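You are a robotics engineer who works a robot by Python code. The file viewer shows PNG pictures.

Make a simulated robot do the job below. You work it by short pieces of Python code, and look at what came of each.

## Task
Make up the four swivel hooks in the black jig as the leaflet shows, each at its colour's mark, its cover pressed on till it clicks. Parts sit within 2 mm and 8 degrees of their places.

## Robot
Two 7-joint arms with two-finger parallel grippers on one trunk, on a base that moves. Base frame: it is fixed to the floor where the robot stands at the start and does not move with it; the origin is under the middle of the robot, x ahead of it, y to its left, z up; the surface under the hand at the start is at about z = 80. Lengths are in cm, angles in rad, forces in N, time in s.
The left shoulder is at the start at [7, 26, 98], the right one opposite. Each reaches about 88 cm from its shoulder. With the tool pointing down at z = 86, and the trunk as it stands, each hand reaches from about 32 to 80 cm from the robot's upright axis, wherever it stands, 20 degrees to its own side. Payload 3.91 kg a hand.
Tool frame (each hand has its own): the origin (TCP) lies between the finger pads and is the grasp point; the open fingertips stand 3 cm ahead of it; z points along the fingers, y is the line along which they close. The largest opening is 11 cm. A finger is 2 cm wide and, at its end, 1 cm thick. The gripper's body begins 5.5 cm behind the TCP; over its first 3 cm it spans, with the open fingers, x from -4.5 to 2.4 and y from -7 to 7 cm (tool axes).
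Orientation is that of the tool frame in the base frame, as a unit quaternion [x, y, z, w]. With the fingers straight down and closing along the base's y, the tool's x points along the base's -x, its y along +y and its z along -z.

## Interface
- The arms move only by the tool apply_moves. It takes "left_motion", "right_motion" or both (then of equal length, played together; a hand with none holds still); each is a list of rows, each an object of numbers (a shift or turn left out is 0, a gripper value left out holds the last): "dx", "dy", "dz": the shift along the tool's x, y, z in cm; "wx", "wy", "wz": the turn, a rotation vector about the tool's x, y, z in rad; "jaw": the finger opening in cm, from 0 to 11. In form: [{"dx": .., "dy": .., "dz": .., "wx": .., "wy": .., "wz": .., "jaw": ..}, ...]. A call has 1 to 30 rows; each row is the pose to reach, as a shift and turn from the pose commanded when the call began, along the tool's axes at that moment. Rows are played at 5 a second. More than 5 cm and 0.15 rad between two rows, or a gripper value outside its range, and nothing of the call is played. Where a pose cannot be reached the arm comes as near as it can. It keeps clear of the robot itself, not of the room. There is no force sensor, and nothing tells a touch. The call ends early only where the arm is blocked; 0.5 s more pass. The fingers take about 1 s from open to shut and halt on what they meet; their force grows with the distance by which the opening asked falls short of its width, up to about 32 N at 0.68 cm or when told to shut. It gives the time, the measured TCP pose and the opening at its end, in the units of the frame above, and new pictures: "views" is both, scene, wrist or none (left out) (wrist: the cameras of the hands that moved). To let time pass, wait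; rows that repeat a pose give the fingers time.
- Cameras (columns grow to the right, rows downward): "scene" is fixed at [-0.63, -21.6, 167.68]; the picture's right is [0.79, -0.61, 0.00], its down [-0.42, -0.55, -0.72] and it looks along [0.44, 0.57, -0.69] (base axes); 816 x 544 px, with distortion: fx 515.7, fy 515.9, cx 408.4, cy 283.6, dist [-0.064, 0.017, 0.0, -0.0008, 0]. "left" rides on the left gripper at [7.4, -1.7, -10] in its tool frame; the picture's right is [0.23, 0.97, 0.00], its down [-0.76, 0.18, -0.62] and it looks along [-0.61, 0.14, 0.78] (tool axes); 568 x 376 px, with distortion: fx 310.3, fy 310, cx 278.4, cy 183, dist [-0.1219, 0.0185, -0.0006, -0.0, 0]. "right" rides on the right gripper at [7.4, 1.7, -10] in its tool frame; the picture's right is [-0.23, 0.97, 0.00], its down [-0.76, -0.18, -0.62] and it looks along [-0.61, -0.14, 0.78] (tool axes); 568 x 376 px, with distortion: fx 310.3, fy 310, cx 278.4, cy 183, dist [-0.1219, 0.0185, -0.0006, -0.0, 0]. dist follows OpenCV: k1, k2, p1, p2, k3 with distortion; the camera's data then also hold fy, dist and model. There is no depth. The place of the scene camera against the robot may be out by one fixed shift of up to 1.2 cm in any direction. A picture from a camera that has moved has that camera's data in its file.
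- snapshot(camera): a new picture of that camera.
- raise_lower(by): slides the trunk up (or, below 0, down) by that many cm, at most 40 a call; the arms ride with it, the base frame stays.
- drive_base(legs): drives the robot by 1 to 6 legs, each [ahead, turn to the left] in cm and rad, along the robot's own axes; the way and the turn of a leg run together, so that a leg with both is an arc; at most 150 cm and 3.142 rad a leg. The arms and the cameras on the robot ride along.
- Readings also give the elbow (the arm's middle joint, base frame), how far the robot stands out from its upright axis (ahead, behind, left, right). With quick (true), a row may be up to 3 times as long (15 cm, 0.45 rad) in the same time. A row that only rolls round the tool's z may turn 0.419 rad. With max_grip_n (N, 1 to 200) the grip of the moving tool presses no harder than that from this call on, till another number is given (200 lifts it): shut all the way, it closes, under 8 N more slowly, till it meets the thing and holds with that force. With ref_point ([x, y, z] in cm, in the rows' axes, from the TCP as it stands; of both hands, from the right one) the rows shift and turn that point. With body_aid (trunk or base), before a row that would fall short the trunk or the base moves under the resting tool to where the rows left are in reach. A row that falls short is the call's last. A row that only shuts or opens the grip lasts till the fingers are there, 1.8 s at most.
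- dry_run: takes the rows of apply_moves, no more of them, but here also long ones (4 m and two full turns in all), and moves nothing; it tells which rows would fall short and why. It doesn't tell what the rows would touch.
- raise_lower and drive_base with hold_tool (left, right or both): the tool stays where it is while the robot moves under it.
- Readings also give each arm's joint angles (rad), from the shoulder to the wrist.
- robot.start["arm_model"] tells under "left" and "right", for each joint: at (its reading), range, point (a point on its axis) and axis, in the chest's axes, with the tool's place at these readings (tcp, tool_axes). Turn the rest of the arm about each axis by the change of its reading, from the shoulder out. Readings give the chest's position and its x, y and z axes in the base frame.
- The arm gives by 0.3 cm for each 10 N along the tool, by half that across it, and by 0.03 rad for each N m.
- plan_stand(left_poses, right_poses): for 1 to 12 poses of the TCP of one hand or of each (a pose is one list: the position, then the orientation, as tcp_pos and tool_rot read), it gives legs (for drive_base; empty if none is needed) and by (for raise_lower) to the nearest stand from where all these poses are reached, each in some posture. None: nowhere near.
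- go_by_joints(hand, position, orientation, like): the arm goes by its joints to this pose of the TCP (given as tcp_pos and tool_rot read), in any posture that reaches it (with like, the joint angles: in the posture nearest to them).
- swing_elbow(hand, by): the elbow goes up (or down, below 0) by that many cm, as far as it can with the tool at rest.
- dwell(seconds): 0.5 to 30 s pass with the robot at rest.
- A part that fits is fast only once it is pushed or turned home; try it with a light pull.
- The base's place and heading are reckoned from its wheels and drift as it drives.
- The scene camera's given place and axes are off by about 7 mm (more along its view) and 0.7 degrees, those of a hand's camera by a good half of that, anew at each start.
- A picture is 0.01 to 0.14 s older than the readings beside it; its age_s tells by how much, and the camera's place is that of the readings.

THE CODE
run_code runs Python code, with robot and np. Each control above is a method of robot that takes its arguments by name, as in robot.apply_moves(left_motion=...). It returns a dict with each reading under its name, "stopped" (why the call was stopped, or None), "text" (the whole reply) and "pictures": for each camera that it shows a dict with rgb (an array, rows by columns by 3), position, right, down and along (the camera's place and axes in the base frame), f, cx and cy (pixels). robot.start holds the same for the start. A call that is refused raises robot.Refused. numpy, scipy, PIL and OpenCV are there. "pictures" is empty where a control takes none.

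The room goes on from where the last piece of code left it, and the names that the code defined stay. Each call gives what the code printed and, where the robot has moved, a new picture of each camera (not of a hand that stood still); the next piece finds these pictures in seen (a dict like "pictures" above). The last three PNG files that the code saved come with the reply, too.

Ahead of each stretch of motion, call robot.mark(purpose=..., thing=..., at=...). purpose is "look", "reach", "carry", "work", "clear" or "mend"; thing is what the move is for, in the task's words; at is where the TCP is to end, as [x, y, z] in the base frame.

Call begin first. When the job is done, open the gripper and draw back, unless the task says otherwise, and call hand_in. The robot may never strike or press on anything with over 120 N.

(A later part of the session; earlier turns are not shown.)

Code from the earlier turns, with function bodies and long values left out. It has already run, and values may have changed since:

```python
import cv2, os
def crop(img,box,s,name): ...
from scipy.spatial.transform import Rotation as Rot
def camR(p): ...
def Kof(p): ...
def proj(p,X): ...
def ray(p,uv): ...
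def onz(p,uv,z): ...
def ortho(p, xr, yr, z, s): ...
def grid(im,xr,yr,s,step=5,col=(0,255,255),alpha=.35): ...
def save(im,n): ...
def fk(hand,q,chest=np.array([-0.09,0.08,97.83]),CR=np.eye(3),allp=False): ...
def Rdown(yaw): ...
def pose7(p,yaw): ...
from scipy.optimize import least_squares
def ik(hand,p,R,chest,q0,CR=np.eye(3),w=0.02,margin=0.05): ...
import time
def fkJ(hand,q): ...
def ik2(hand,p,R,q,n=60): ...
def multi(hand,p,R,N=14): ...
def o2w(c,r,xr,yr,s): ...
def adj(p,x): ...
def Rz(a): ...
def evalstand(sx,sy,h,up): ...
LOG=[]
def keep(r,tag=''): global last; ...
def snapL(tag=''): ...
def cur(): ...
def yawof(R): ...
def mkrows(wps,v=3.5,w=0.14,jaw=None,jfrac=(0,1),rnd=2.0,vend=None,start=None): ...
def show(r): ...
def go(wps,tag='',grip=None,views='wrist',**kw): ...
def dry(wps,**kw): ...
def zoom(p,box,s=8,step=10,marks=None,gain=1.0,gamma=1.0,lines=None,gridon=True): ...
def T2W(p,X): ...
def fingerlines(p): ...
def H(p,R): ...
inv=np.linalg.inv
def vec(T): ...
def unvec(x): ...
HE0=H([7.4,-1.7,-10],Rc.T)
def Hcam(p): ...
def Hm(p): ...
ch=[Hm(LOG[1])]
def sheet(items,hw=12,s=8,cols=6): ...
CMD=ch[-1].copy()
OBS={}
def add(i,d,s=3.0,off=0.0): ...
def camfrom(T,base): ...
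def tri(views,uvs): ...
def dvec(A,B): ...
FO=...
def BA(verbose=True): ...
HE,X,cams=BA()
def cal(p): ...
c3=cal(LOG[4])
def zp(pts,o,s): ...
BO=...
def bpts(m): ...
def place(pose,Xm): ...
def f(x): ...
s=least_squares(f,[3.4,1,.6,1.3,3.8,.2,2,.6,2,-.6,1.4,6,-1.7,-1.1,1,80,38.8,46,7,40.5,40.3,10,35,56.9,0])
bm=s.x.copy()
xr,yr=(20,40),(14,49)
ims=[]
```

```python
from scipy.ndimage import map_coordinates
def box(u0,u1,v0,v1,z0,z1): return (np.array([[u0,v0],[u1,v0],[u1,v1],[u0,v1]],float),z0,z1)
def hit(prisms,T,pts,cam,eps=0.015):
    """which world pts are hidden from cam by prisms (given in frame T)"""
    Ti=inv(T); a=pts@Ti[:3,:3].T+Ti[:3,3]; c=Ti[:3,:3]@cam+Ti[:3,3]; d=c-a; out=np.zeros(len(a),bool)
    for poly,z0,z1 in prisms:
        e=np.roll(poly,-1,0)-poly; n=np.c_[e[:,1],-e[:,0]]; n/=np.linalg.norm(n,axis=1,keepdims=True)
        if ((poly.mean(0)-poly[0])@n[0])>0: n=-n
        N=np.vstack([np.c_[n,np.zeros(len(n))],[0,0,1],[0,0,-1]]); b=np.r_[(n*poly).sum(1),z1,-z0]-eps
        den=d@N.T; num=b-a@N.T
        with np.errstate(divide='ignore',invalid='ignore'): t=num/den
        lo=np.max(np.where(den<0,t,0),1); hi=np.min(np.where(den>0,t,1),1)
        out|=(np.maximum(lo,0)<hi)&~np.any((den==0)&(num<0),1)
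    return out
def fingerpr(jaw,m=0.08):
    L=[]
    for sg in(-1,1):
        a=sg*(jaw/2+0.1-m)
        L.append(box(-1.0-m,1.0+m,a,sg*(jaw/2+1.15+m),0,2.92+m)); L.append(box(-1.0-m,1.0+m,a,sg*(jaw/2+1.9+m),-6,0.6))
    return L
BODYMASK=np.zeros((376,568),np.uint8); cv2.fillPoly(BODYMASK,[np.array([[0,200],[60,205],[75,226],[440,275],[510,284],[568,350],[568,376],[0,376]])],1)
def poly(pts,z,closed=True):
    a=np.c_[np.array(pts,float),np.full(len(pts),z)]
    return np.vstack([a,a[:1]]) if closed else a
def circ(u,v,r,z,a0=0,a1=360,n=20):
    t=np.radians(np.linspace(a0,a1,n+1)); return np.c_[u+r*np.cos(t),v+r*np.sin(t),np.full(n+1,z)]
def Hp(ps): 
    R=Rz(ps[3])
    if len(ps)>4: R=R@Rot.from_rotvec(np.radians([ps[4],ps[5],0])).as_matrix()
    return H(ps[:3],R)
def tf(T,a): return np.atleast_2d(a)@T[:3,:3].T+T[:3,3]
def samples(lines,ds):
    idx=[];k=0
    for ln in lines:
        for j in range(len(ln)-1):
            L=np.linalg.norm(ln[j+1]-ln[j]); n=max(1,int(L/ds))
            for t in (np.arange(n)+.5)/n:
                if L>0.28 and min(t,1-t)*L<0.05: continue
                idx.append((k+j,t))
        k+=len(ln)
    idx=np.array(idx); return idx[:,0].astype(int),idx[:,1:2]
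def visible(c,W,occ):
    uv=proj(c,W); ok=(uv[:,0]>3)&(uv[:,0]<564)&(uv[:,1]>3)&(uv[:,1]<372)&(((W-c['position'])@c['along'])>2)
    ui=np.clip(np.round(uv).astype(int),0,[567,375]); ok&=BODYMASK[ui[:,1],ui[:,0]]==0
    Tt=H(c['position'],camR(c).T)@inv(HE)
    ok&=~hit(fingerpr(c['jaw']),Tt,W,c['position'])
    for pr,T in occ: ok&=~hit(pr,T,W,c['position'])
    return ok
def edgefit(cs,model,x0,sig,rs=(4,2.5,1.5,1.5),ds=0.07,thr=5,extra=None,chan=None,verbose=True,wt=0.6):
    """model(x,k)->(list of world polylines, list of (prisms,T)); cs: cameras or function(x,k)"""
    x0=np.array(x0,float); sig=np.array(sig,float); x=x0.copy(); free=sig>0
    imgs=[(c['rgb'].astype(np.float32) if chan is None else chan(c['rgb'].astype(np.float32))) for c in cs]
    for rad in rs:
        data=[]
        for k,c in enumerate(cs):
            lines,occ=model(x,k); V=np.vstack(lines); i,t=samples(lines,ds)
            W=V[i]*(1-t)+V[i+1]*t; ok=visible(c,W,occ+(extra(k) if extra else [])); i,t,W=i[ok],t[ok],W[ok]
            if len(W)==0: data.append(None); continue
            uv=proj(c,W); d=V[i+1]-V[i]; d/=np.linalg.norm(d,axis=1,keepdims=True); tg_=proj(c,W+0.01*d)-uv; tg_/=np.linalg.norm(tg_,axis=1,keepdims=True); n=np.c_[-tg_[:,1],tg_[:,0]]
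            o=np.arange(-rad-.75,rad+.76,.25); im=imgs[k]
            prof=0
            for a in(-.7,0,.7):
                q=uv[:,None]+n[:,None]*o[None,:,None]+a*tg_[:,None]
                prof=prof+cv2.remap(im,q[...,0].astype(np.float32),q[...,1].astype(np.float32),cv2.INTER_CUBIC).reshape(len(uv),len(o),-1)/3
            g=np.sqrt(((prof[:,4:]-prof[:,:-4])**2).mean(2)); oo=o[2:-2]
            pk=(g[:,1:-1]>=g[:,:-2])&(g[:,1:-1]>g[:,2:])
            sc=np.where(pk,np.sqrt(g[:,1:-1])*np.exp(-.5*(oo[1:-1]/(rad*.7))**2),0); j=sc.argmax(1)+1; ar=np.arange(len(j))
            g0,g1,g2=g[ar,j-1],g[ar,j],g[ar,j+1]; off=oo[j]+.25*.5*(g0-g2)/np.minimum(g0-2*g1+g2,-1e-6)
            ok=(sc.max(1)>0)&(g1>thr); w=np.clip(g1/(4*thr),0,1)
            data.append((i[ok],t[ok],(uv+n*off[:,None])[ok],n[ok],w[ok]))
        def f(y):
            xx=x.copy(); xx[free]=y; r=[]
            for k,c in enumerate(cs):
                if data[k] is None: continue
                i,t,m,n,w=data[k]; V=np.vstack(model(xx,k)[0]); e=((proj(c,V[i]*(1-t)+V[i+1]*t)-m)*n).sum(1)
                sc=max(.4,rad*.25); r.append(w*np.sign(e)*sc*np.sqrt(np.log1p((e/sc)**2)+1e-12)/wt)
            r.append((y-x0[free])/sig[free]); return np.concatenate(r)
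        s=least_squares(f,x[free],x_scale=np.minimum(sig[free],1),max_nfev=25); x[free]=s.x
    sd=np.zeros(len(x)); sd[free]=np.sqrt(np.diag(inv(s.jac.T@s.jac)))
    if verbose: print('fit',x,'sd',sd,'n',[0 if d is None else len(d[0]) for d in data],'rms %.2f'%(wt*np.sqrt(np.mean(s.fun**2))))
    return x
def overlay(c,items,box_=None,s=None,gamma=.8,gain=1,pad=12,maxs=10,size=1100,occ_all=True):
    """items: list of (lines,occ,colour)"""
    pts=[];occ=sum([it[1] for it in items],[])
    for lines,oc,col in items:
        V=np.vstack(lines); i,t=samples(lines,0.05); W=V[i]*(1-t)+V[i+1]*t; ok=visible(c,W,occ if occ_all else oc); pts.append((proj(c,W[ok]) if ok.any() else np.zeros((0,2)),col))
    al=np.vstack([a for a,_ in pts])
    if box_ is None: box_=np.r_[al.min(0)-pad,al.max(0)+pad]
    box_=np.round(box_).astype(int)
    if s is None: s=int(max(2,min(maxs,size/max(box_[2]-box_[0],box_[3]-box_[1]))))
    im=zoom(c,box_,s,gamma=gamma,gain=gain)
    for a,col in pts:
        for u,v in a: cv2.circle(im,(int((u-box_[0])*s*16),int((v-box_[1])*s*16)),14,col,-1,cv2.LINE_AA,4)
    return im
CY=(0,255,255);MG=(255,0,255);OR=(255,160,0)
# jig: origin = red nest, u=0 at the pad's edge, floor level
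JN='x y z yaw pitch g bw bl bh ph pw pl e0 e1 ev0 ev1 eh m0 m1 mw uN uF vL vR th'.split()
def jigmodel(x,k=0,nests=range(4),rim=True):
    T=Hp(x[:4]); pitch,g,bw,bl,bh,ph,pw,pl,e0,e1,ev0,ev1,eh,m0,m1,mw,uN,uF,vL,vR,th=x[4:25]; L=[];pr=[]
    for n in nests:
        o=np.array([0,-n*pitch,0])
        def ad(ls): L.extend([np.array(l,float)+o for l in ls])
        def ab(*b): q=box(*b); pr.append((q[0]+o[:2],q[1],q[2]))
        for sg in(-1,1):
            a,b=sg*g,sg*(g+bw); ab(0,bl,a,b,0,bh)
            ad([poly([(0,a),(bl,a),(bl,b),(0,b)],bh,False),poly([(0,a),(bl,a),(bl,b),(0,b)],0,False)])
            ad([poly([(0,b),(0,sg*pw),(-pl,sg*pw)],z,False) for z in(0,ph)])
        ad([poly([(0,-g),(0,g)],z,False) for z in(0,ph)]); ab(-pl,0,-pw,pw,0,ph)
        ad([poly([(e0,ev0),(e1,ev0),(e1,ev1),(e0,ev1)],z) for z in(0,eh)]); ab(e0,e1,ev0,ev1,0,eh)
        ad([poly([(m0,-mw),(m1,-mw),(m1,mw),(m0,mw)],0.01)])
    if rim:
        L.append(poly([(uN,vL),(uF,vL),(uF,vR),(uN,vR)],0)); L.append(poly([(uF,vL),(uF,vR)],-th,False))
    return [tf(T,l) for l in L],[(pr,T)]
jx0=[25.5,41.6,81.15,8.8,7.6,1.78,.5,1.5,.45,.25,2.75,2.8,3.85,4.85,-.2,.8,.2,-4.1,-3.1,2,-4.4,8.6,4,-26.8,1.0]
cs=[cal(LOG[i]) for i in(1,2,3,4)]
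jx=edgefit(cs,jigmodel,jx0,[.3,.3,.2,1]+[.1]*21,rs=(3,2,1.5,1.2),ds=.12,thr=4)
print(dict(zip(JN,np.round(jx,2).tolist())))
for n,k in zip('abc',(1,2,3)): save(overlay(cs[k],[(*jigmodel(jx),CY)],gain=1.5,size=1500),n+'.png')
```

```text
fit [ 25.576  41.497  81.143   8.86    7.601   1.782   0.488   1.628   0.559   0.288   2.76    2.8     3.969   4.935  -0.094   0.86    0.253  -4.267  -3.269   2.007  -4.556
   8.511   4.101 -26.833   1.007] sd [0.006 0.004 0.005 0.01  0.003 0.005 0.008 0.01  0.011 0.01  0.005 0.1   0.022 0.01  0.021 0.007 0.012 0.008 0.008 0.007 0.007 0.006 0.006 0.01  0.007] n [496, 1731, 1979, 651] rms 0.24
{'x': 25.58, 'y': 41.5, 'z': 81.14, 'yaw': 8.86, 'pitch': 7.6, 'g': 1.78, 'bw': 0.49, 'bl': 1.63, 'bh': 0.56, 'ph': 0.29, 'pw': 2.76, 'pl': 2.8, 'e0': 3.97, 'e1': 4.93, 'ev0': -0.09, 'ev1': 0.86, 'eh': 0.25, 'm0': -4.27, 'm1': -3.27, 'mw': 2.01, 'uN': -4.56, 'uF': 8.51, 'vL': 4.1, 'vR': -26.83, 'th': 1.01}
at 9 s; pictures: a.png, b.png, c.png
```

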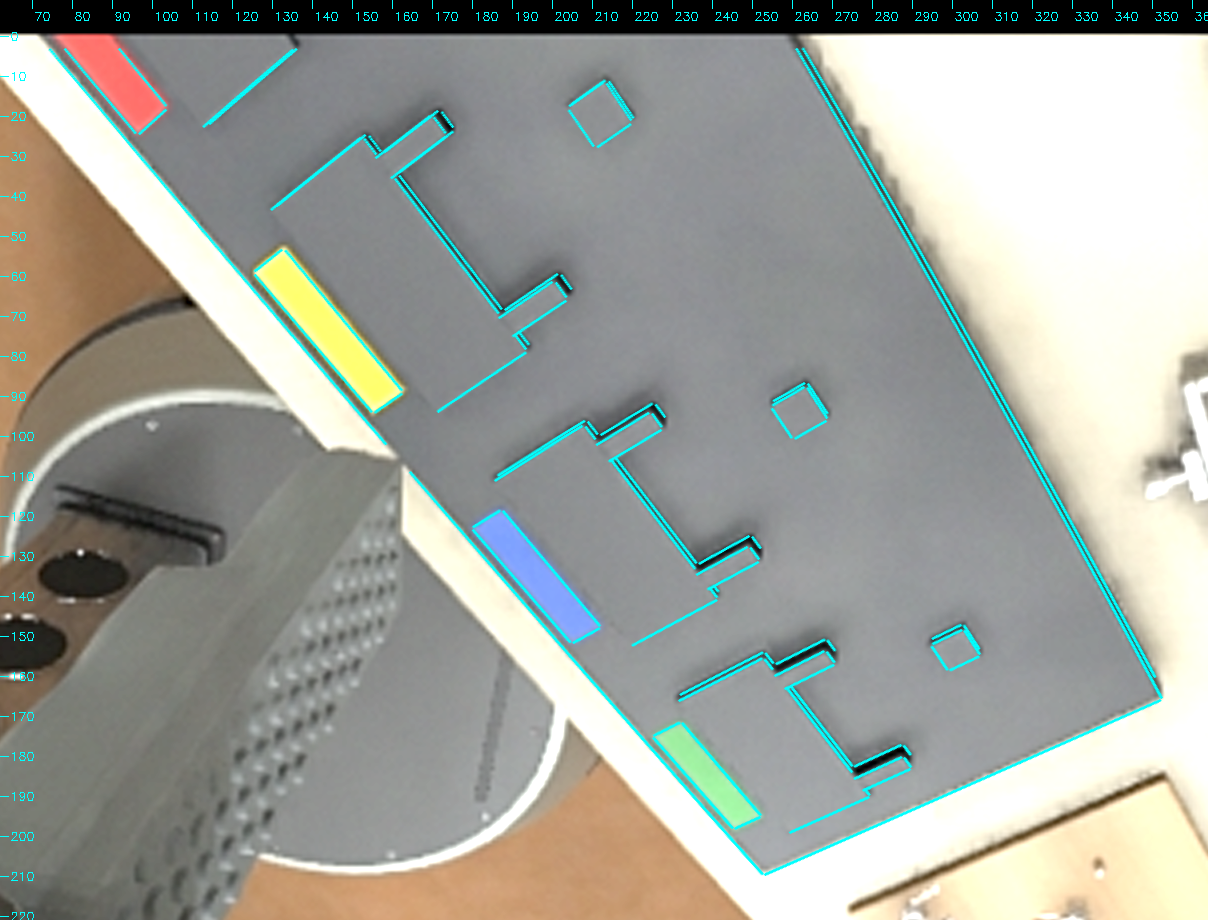

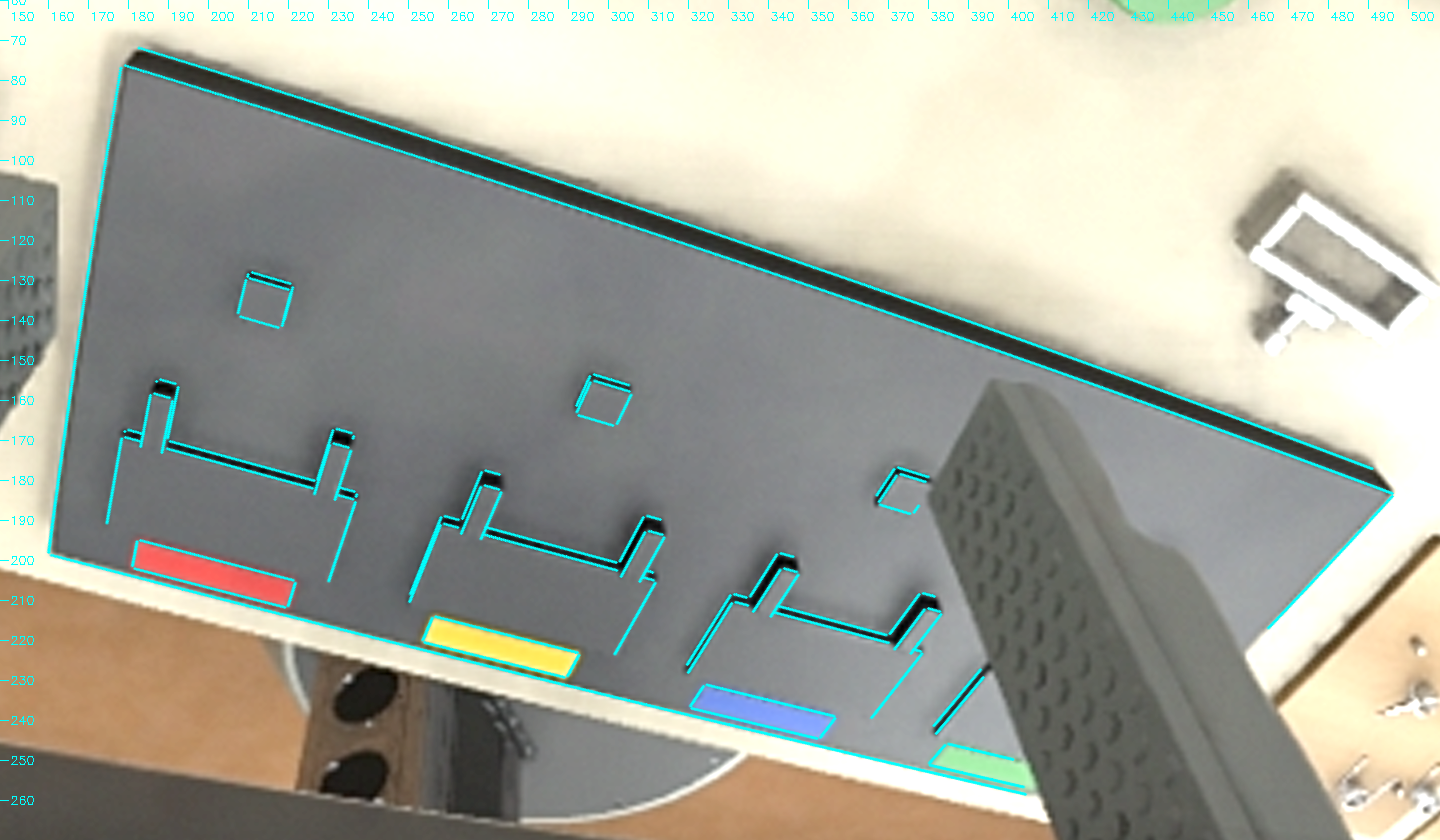

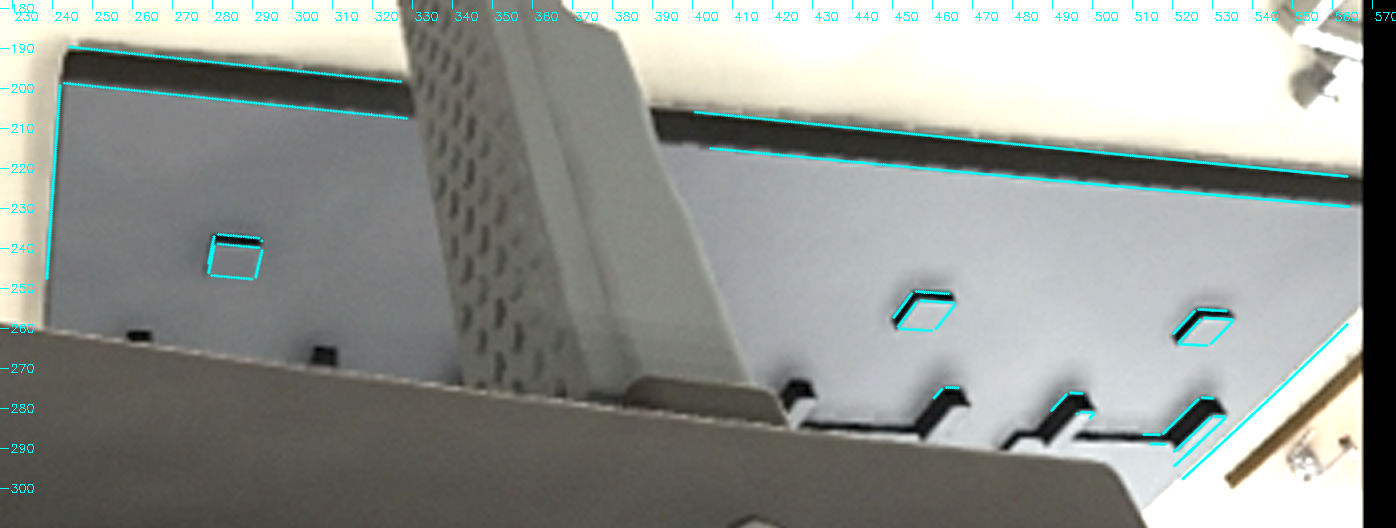

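```python
JIG=jx.copy()
BN='W Hh sw Lp L t ww we wi hw hu hc pLu pLv pRu pRv pz'.split()
BP=np.array([3.4,1.02,.58,1.2,3.75,.18,.45,.3,.22,.63,5.65,6.05,2.08,.62,1.97,-.62,1.3])
def bodygeo(m=None):
    W,Hh,sw,Lp,L,t,ww,we,wi,hw,hu,hc,pLu,pLv,pRu,pRv,pz=BP if m is None else m; w=W/2
    Ls=[]
    for z in(Hh,0):
        Ls+= [poly([(0,sw/2),(0,w),(hc,w)],z,False),circ(hc,0,w,z,90,-90,16),poly([(hc,-w),(hu,-w),(hu,-w+hw),(hc,-w+hw)],z,False),circ(hc,0,w-hw,z,-90,90,12),poly([(hc,w-hw),(L,w-hw)],z,False),poly([(0,-sw/2),(0,-w),(Lp,-w)],z,False)]
    Ls+=[poly([(L-.1,w-ww),(Lp,w-ww),(Lp,-w)],Hh,False),poly([(0,sw/2),(we,sw/2),(we,w-ww),(Lp-wi,w-ww),(Lp-wi,-w+ww),(we,-w+ww),(we,-sw/2),(0,-sw/2)],Hh,False)]
    Ls+=[poly([(L,w-hw),(L,-w),(Lp,-w)],z,False) for z in(t,0)]
    pr=[box(0,L,-w,w,0,t),box(0,L,w-ww,w,0,Hh),box(L-.1,hc,w-hw,w,0,Hh),box(0,we,sw/2,w,0,Hh),box(0,we,-w,-sw/2,0,Hh),box(0,Lp,-w,-w+ww,0,Hh),box(Lp-wi,Lp,-w,w,0,Hh),box(hu,hc,-w,-w+hw,0,Hh)]
    a=circ(hc,0,w,0,90,-90,8)[:,:2]; b=circ(hc,0,w-hw,0,90,-90,8)[:,:2]
    pr+=[(np.array([a[i],a[i+1],b[i+1],b[i]]),0,Hh) for i in range(8)]
    return Ls,pr
def posed(geo,T): return [tf(T,l) for l in geo[0]],[(geo[1],T)]
def merge(*ms): return sum([m[0] for m in ms],[]),sum([m[1] for m in ms],[])
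def allb(x,k):
    g=bodygeo(x[:17]); return merge(*[posed(g,Hp([x[18+3*i],x[19+3*i],x[17],x[20+3*i]])) for i in range(4)])
x0=np.r_[BP,80.1,bm[16:25],46.85,36.5,-107]
a=onz(c3,[(1129.5/2.2-.5,166.5/2.2-.5),(1088.5/2.2-.5,201.5/2.2-.5)],81.37); mid=a.mean(0); x0[-3:-1]=mid[:2]-2.03*np.array([np.cos(np.radians(-108)),np.sin(np.radians(-108))])
xb=edgefit([c3,cal(LOG[3]),cal(LOG[1])],allb,x0,[.05]*12+[0]*5+[.03]+[.1,.1,3]*4,rs=(2.5,2,1.5,1.2),ds=.1)
print(dict(zip(BN,np.round(xb,3).tolist())))
save(overlay(c3,[(*allb(xb,0),CY)],box_=(50,0,330,160),s=5),'a.png');save(overlay(c3,[(*allb(xb,0),CY)],box_=(300,0,568,160),s=5),'b.png')
```

```text
fit [   3.378    1.048    0.592    1.174    3.787    0.255    0.419    0.321    0.2      0.652    5.633    6.086    2.08     0.62     1.97    -0.62     1.3     80.151
   38.891   46.083    7.459   40.54    40.432   10.262   35.146   56.759   -0.129   46.874   36.666 -108.615] sd [0.003 0.007 0.014 0.005 0.005 0.009 0.004 0.006 0.005 0.003 0.008 0.005 0.    0.    0.    0.    0.    0.007 0.004 0.005 0.07  0.004 0.004 0.062 0.005 0.006 0.076 0.004
 0.005 0.056] n [1840, 485, 1243] rms 0.24
{'W': 3.378, 'Hh': 1.048, 'sw': 0.592, 'Lp': 1.174, 'L': 3.787, 't': 0.255, 'ww': 0.419, 'we': 0.321, 'wi': 0.2, 'hw': 0.652, 'hu': 5.633, 'hc': 6.086, 'pLu': 2.08, 'pLv': 0.62, 'pRu': 1.97, 'pRv': -0.62, 'pz': 1.3}
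at 9 s; pictures: a.png, b.png
```

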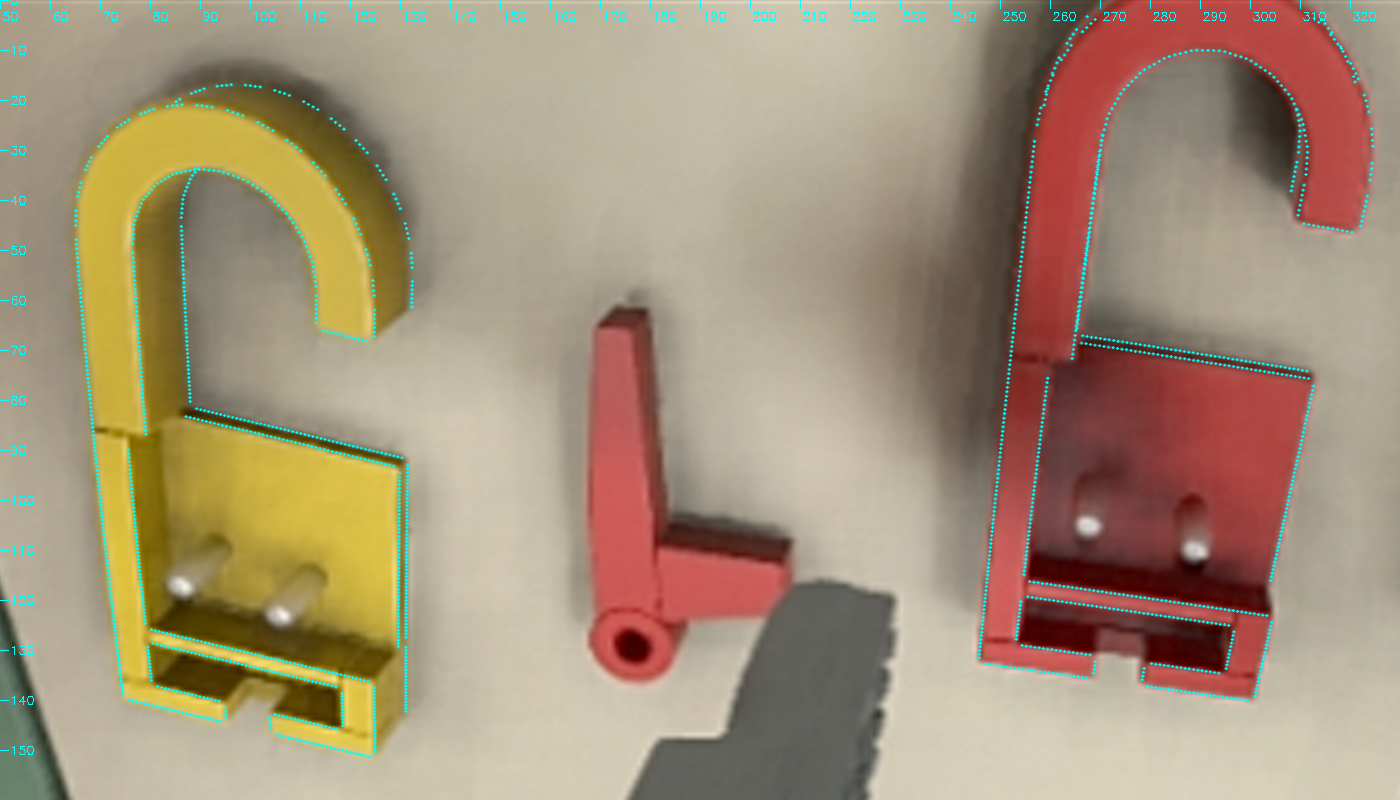

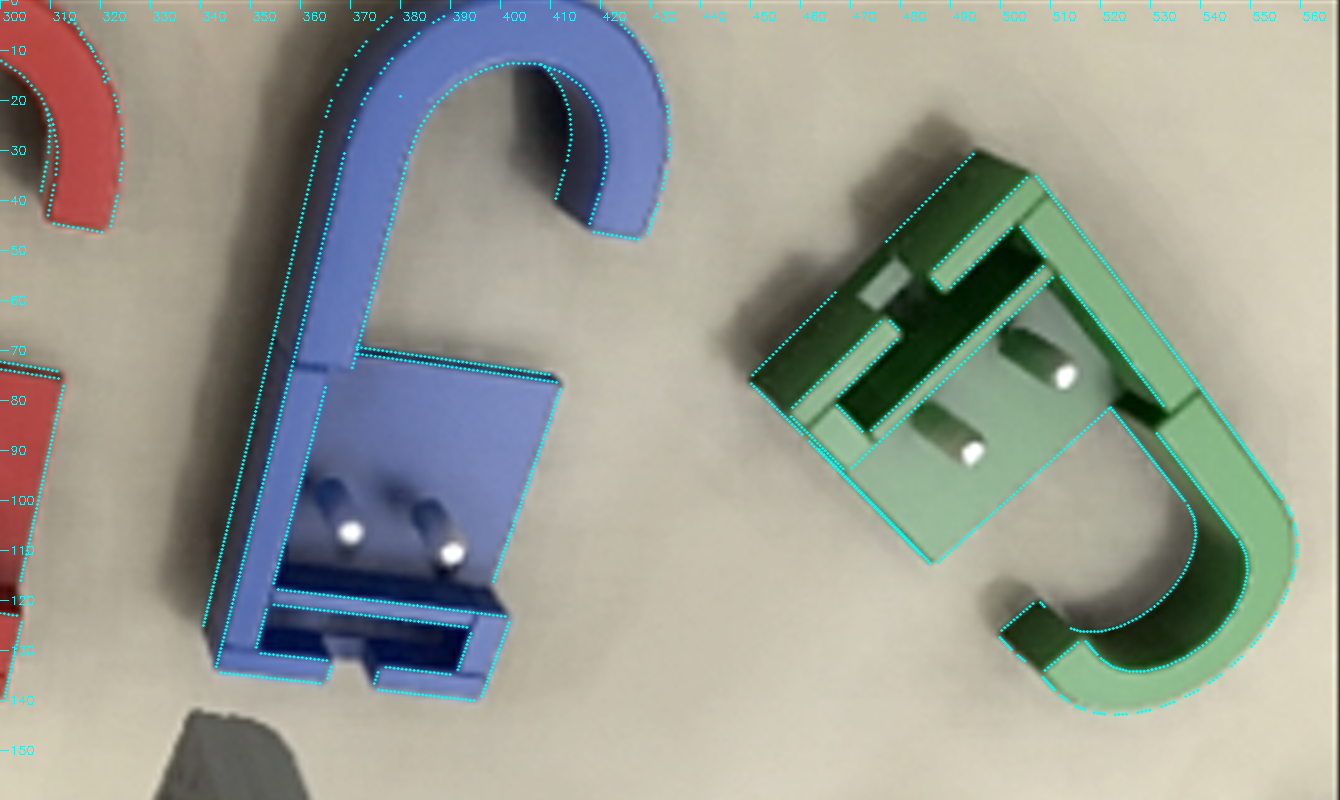

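```python
BP[:12]=xb[:12]; TZ=80.15; ZC=83.08; BG=bodygeo()
BODY={n:np.array([xb[18+3*i],xb[19+3*i],TZ,xb[20+3*i]]) for i,n in enumerate(['red','blue','yellow','green'])}
def play(rows,tag='',grip=None,views='wrist'):
    global CMD
    ex={} if grip is None else dict(max_grip_n=grip)
    r=robot.apply_moves(left_motion=rows,views=views,**ex); show(r)
    e=rows[-1]; CMD=CMD@unvec(np.array([e.get(k,0) for k in('dx','dy','dz','wx','wy','wz')]))
    if r['stopped'] or 'short' in r['text']: print(r['text'])
    p=keep(r,tag)
    if p is not None: p['cmd']=CMD.copy(); print('   #%d meas-cmd'%(len(LOG)-1),dvec(Hm(p),CMD))
    return p
def go(wps,tag='',grip=None,views='wrist',**kw):
    rows=mkrows(wps,**kw); assert len(rows)<=30,len(rows)
    return play(rows,tag,grip,views)
def jaw(w,tag='',grip=None,views='wrist',n=1): return play([dict(jaw=float(w))]*n,tag,grip,views)
def fitpose(p,geo,ps,sig=(.3,.3,.02,3),rs=(5,3,1.5,1.2),c=None,extra=None,**kw):
    c=cal(p) if c is None else c
    return edgefit([c],lambda x,k:posed(geo,Hp(x)),ps,sig,rs=rs,extra=(None if extra is None else (lambda k:extra)),**kw)
b=BODY['red']; g=place(b,[0.6,0,0])[0]; g[2]=ZC+.62
robot.mark(purpose='reach',thing='red hook body',at=g.tolist())
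p=go([(g+[0,0,1.6],Rdown(b[3]-180)),(g,Rdown(b[3]-180))],'at red body',jaw=4.4,v=1.6)
x=fitpose(p,BG,b,sig=(.3,.3,.1,3)); print('in tool',vec(inv(Hm(p))@Hp(x))[:3])
save(overlay(cal(p),[(*posed(BG,Hp(x)),CY)],pad=40),'a.png')
```

```text
t 10.7 stopped None tcp [39.42, 46.27, 83.83] yaw -172.78 z [0.0061, -0.0016, -1.0] jaw 4.38 q [0.117, 2.183, -0.801, 1.517, -0.937, 0.639, -0.866] chest z 97.98
   #5 meas-cmd [ 0.029  0.056  0.074  0.002 -0.004 -0.003]
fit [38.875 46.118 80.213  7.331] sd [0.005 0.005 0.01  0.06 ] n [572] rms 0.28
in tool [-0.581  0.073  3.614]
at 11 s; pictures: scene, left, a.png
```

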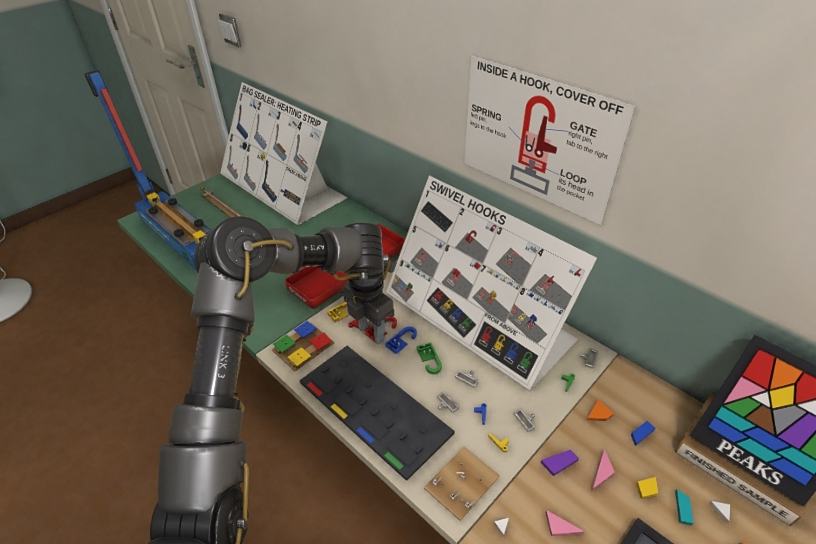

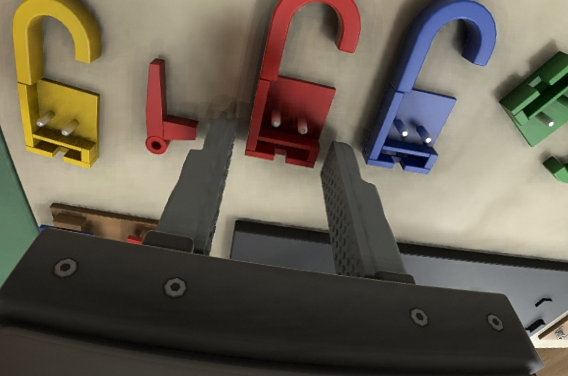

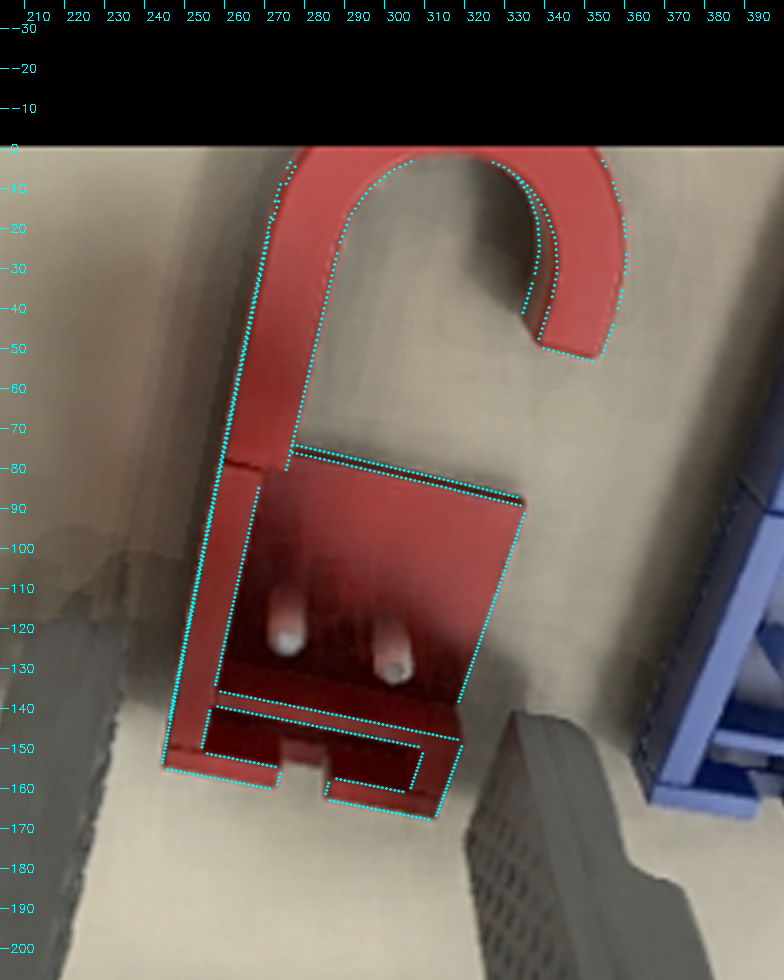

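```python
JY=JIG[3]; COL=['red','yellow','blue','green']
def Tnest(n): return Hp(JIG[:4])@H([0,-n*JIG[4],0],np.eye(3))
p=jaw(0,'grip red body',grip=20)
x=fitpose(p,BG,x,sig=(.3,.3,.1,3)); HELD=inv(Hm(p))@Hp(x); print('in tool',HELD[:3,3])
Tb=Tnest(0)@H([0.09,0,0],np.eye(3))
Tt=Tb@inv(HELD); print(Tt[:3,3],yawof(Tt[:3,:3]))
robot.mark(purpose='carry',thing='red hook body',at=Tt[:3,3].tolist())
p0_,R0_=cur(); Rt=Rdown(yawof(Tt[:3,:3]))
p=go([(p0_+[0,0,3.6],R0_),(Tt[:3,3]+[0,0,2.8],Rt),(Tt[:3,3]+[0,0,1.2],Rt)],'over red nest',v=2.5)
JG=([tf(inv(Hp(JIG[:4])),l) for l in jigmodel(JIG)[0]],jigmodel(JIG)[1][0][0])
def fitheld(p,geo,HELD,sig=(.1,.1,.05,2,1,1),rs=(3,2,1.2),extra=None,**kw):
    c=camfrom(Hm(p)@HE,p); T0=Hm(p)@HELD
    x=edgefit([c],lambda x,k:posed(geo,T0@Hp(x)),np.zeros(6),sig,rs=rs,extra=(None if extra is None else (lambda k:extra)),**kw)
    return HELD@Hp(x)
def locate(p,statics,held=None,centre=None,sig=(.1,.1,.1,.3,.15,.15),rs=(4,2.5,1.5,1.2),**kw):
    """corrected tool pose from static models [(geo,T)]"""
    c=camfrom(Hm(p)@HE,p); C=H(p['tcp'],np.eye(3))
    D=lambda x:C@Hp(x)@inv(C)
    ex=[] if held is None else [(held[0][1],Hm(p)@held[1])]
    x=edgefit([c],lambda x,k:merge(*[posed(g,D(x)@T) for g,T in statics]),np.zeros(6),sig,rs=rs,extra=lambda k:ex,ds=.1,**kw)
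    p['T']=inv(D(x))@Hm(p); return p['T']
STAT=[(JG,Hp(JIG[:4]))]
HELD=fitheld(p,BG,HELD); T=locate(p,STAT,(BG,HELD))
def rel(A,B):
    D=inv(A)@B; e=Rot.from_matrix(D[:3,:3]).as_euler('ZYX',degrees=True); return np.r_[D[:3,3],e[0],e[2],e[1]]
print('body in nest',rel(Tnest(0),T@HELD),'T-cmd',dvec(T,CMD))
save(overlay(cal(p),[(*posed(*STAT[0]),CY),(*posed(BG,T@HELD),MG)],box_=(150,0,568,290),s=3,gain=1.2),'a.png')
```

```text
t 11.6 stopped None tcp [39.46, 46.31, 83.88] yaw -172.78 z [0.0042, -0.0037, -1.0] jaw 3.34 q [0.115, 2.183, -0.799, 1.513, -0.939, 0.644, -0.867] chest z 97.98
   #6 meas-cmd [ 0.069  0.096  0.124 -0.    -0.002 -0.003]
fit [38.891 46.218 80.264  6.958] sd [0.005 0.005 0.01  0.061] n [559] rms 0.28
in tool [-0.59   0.004  3.614]
[26.231 41.621 84.759] -170.87370722544435
t 13.9 stopped None tcp [26.1, 41.5, 85.9] yaw -170.94 z [-0.0043, 0.0037, -1.0] jaw 3.34 q [0.548, 2.367, -0.909, 2.1, -1.063, 0.469, -0.604] chest z 98.13
   #7 meas-cmd [-0.079  0.015  0.044  0.003  0.003 -0.004]
fit [ 0.052  0.025  0.04   0.111  0.617 -1.33 ] sd [0.007 0.006 0.012 0.073 0.194 0.253] n [530] rms 0.30
fit [-0.046  0.128 -0.089  0.151 -0.198 -0.128] sd [0.007 0.004 0.007 0.023 0.028 0.047] n [1333] rms 0.24
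body in nest [-0.013 -0.163  1.275 -0.125  1.321 -0.807] T-cmd [-0.033 -0.114  0.133  0.007  0.005 -0.007]
at 14 s; pictures: scene, left, a.png
```

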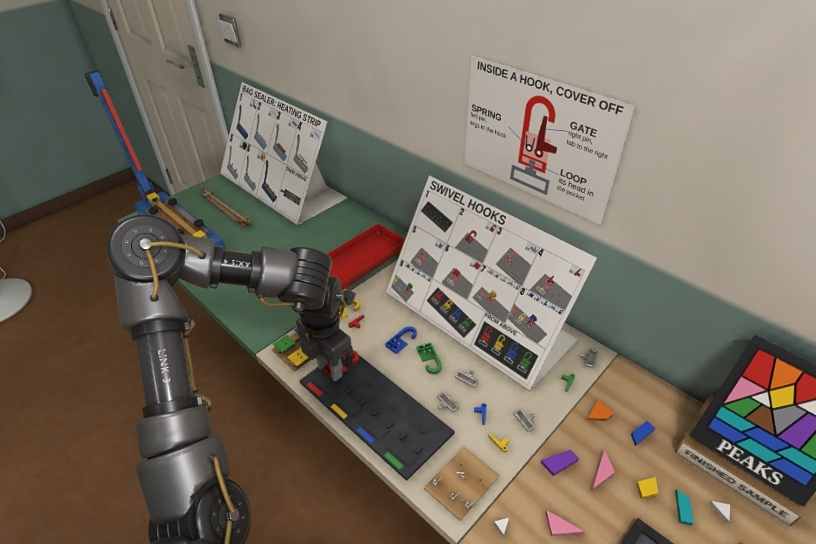

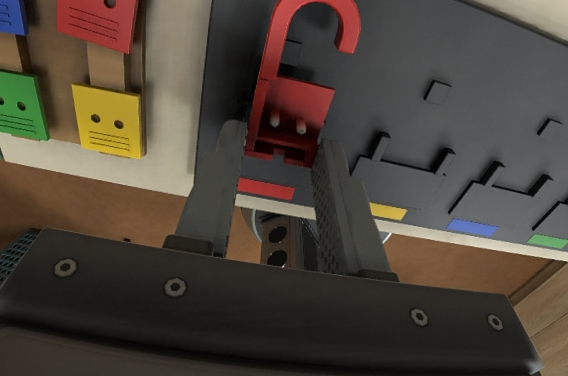

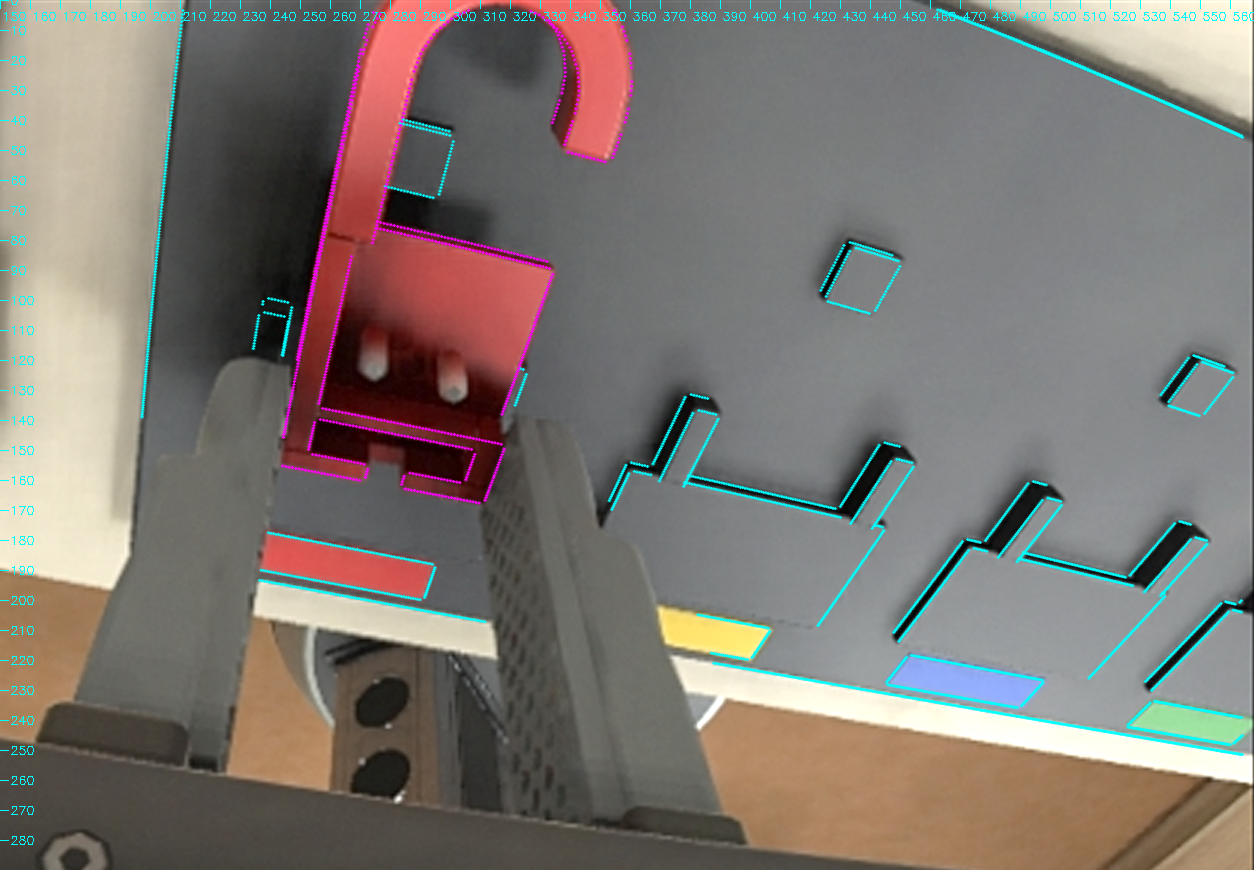

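```python
def steer(p,Twant,path=None,tag='',n=2,tilt=False,**kw):
    """move from the picture-located pose p['T'] to Twant, by relative rows"""
    T=p.get('T',Hm(p)); R=Twant[:3,:3]
    if not tilt:
        dy=Rot.from_matrix(R@T[:3,:3].T).as_rotvec()[2]; R=Rz(np.degrees(dy))@T[:3,:3]
    d=vec(inv(T)@H(Twant[:3,3],R)); rows=[]
    fr=[(k+1)/n for k in range(n)] if path is None else path
    for f in fr:
        fl,fz=(f,f) if np.isscalar(f) else f
        dw=(Twant[:3,3]-T[:3,3])*[fl,fl,fz]; dd=T[:3,:3].T@dw
        rows.append(dict(zip(('dx','dy','dz','wx','wy','wz'),map(float,np.r_[dd,d[3:]*fl]))))
    return play(rows,tag,**kw)
def toolfor(p,HELD,Tpart):
    """tool pose that brings the held part to Tpart, keeping the tool's present tilt"""
    T=p.get('T',Hm(p)); now=T@HELD
    dy=Rot.from_matrix(Tpart[:3,:3]@now[:3,:3].T).as_rotvec()[2]; R=Rz(np.degrees(dy))@T[:3,:3]
    return H(Tpart[:3,3]-R@HELD[:3,3],R)
HELD=inv(Hm(LOG[6]))@Hp(x)
HELD=fitheld(p,BG,HELD,sig=(.1,.1,.02,2,.1,.1)); print('body in nest',rel(Tnest(0),p['T']@HELD))
p=steer(p,toolfor(p,HELD,Tnest(0)@H([.09,0,.68],np.eye(3))),path=[(.8,.5),(1,1)],tag='red body low')
T=locate(p,STAT,(BG,HELD)); print('body in nest',rel(Tnest(0),T@HELD),'T-cmd',dvec(T,CMD))
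save(overlay(cal(p),[(*posed(*STAT[0]),CY),(*posed(BG,T@HELD),MG)],box_=(200,0,400,220),s=5,gain=1.4),'a.png')
```

```text
fit [ 0.015  0.018  0.029  0.08   0.029 -0.111] sd [0.005 0.006 0.01  0.072 0.091 0.093] n [524] rms 0.32
body in nest [-0.051 -0.169  1.265 -0.134  0.733  0.412]
t 14.9 stopped None tcp [26.32, 41.88, 85.16] yaw -170.82 z [-0.0041, 0.0017, -1.0] jaw 3.34 q [0.548, 2.353, -0.929, 2.089, -1.056, 0.456, -0.611] chest z 98.13
   #8 meas-cmd [ 0.026  0.208 -0.111  0.001  0.002 -0.004]
fit [-0.061  0.194 -0.156  0.295 -0.303 -0.232] sd [0.006 0.004 0.007 0.023 0.028 0.046] n [1330] rms 0.26
body in nest [ 0.224  0.105  0.592 -0.163  0.738  0.507] T-cmd [ 0.087  0.013  0.044  0.007  0.007 -0.01 ]
at 15 s; pictures: scene, left, a.png
```

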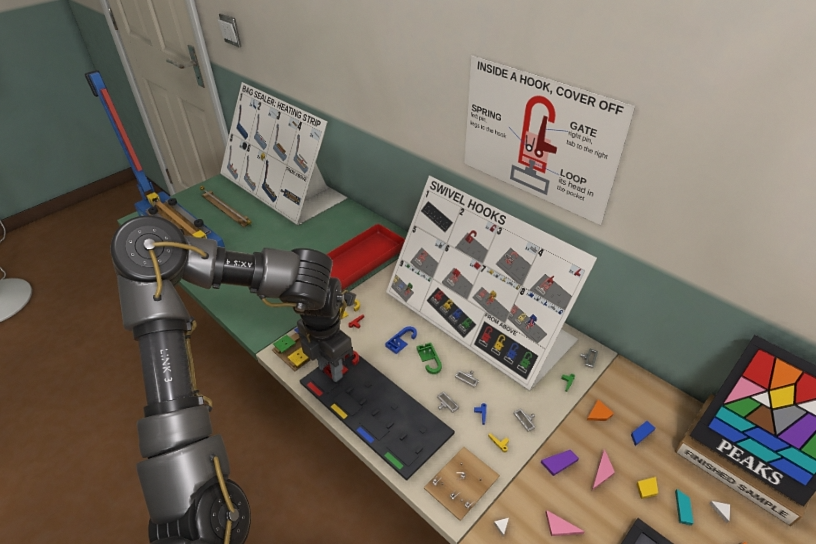

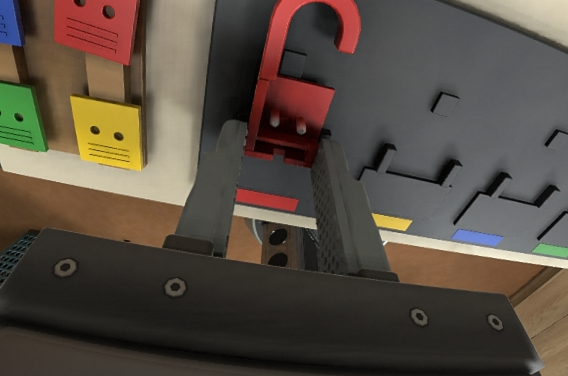

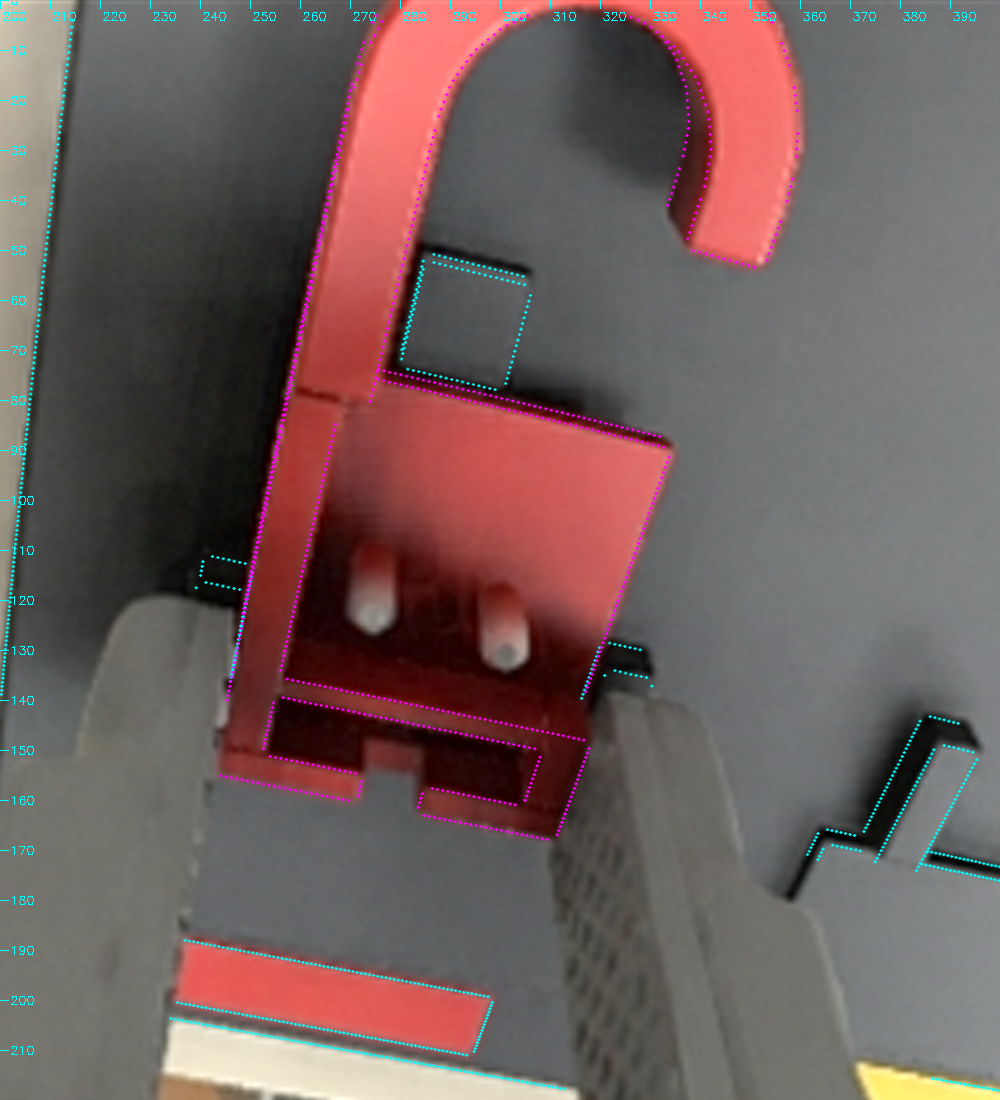

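```python
def jointjig(vs,heldby):
    cs=[camfrom(Hm(LOG[i])@HE,LOG[i]) for i in vs]
    def D(x,k): C=H(LOG[vs[k]]['tcp'],np.eye(3)); return C@Hp(x[25+6*k:31+6*k])@inv(C)
    def model(x,k):
        L,oc=jigmodel(x[:25]); Dk=D(x,k); return [tf(Dk,l) for l in L],[(oc[0][0],Dk@oc[0][1])]
    x0=np.r_[JIG,np.zeros(6*len(vs))]
    for k,i in enumerate(vs):
        if 'T' in LOG[i]:
            C=H(LOG[i]['tcp'],np.eye(3)); x0[25+6*k:31+6*k]=rel(np.eye(4),inv(C)@Hm(LOG[i])@inv(LOG[i]['T'])@C)
    x=edgefit(cs,model,x0,[0,0,0,0]+[.1]*21+[.07,.07,.07,.2,.15,.15]*len(vs),rs=(2.5,1.5,1.2),ds=.14,thr=4,extra=lambda k:heldby.get(vs[k],[]),verbose=False)
    print(dict(zip(JN,np.round(x,3).tolist()))); print(x[25:].reshape(-1,6))
    return x,[inv(D(x,k))@Hm(LOG[i]) for k,i in enumerate(vs)]
vs=[2,3,4,7,8]
t=time.time(); xj,Ts=jointjig(vs,{i:[(BG[1],Hm(LOG[i])@HELD)] for i in(7,8)}); print(time.time()-t)
for i,T in zip(vs,Ts):
    if i>=7: print(i,rel(Tnest(0),T@HELD))
c=camfrom(Ts[-1]@HE,p)
save(overlay(c,[(*jigmodel(xj[:25]),CY),(*posed(BG,Ts[-1]@HELD),MG)],box_=(200,20,480,240),s=5,gain=1.6),'a.png')
r=robot.snapshot(camera='left'); print({k:v for k,v in r.items() if k not in('pictures',)}); print(np.abs(r['pictures']['left']['rgb'].astype(int)-p['rgb']).mean(), r['pictures']['left']['position']-p['position'])
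```

```text
{'x': 25.576, 'y': 41.497, 'z': 81.143, 'yaw': 8.86, 'pitch': 7.606, 'g': 1.78, 'bw': 0.484, 'bl': 1.63, 'bh': 0.574, 'ph': 0.271, 'pw': 2.772, 'pl': 2.8, 'e0': 3.975, 'e1': 4.933, 'ev0': -0.088, 'ev1': 0.868, 'eh': 0.268, 'm0': -4.28, 'm1': -3.284, 'mw': 1.998, 'uN': -4.56, 'uF': 8.489, 'vL': 4.115, 'vR': -26.812, 'th': 1.016}
[[ 0.058  0.012 -0.068 -0.036 -0.127  0.012]
 [-0.016  0.056 -0.003  0.034 -0.025  0.066]
 [ 0.05   0.011 -0.003  0.049 -0.047  0.222]
 [-0.034  0.129 -0.091  0.159 -0.219 -0.11 ]
 [-0.035  0.195 -0.156  0.283 -0.321 -0.143]]
38.49393939971924
7 [-0.061 -0.167  1.266 -0.141  0.751  0.39 ]
8 [ 0.204  0.109  0.591 -0.151  0.743  0.416]
{'stopped': None, 'text': 'taken', 'taken': ''}
6.273258790330637 [0. 0. 0.]
at 15 s; pictures: a.png
```

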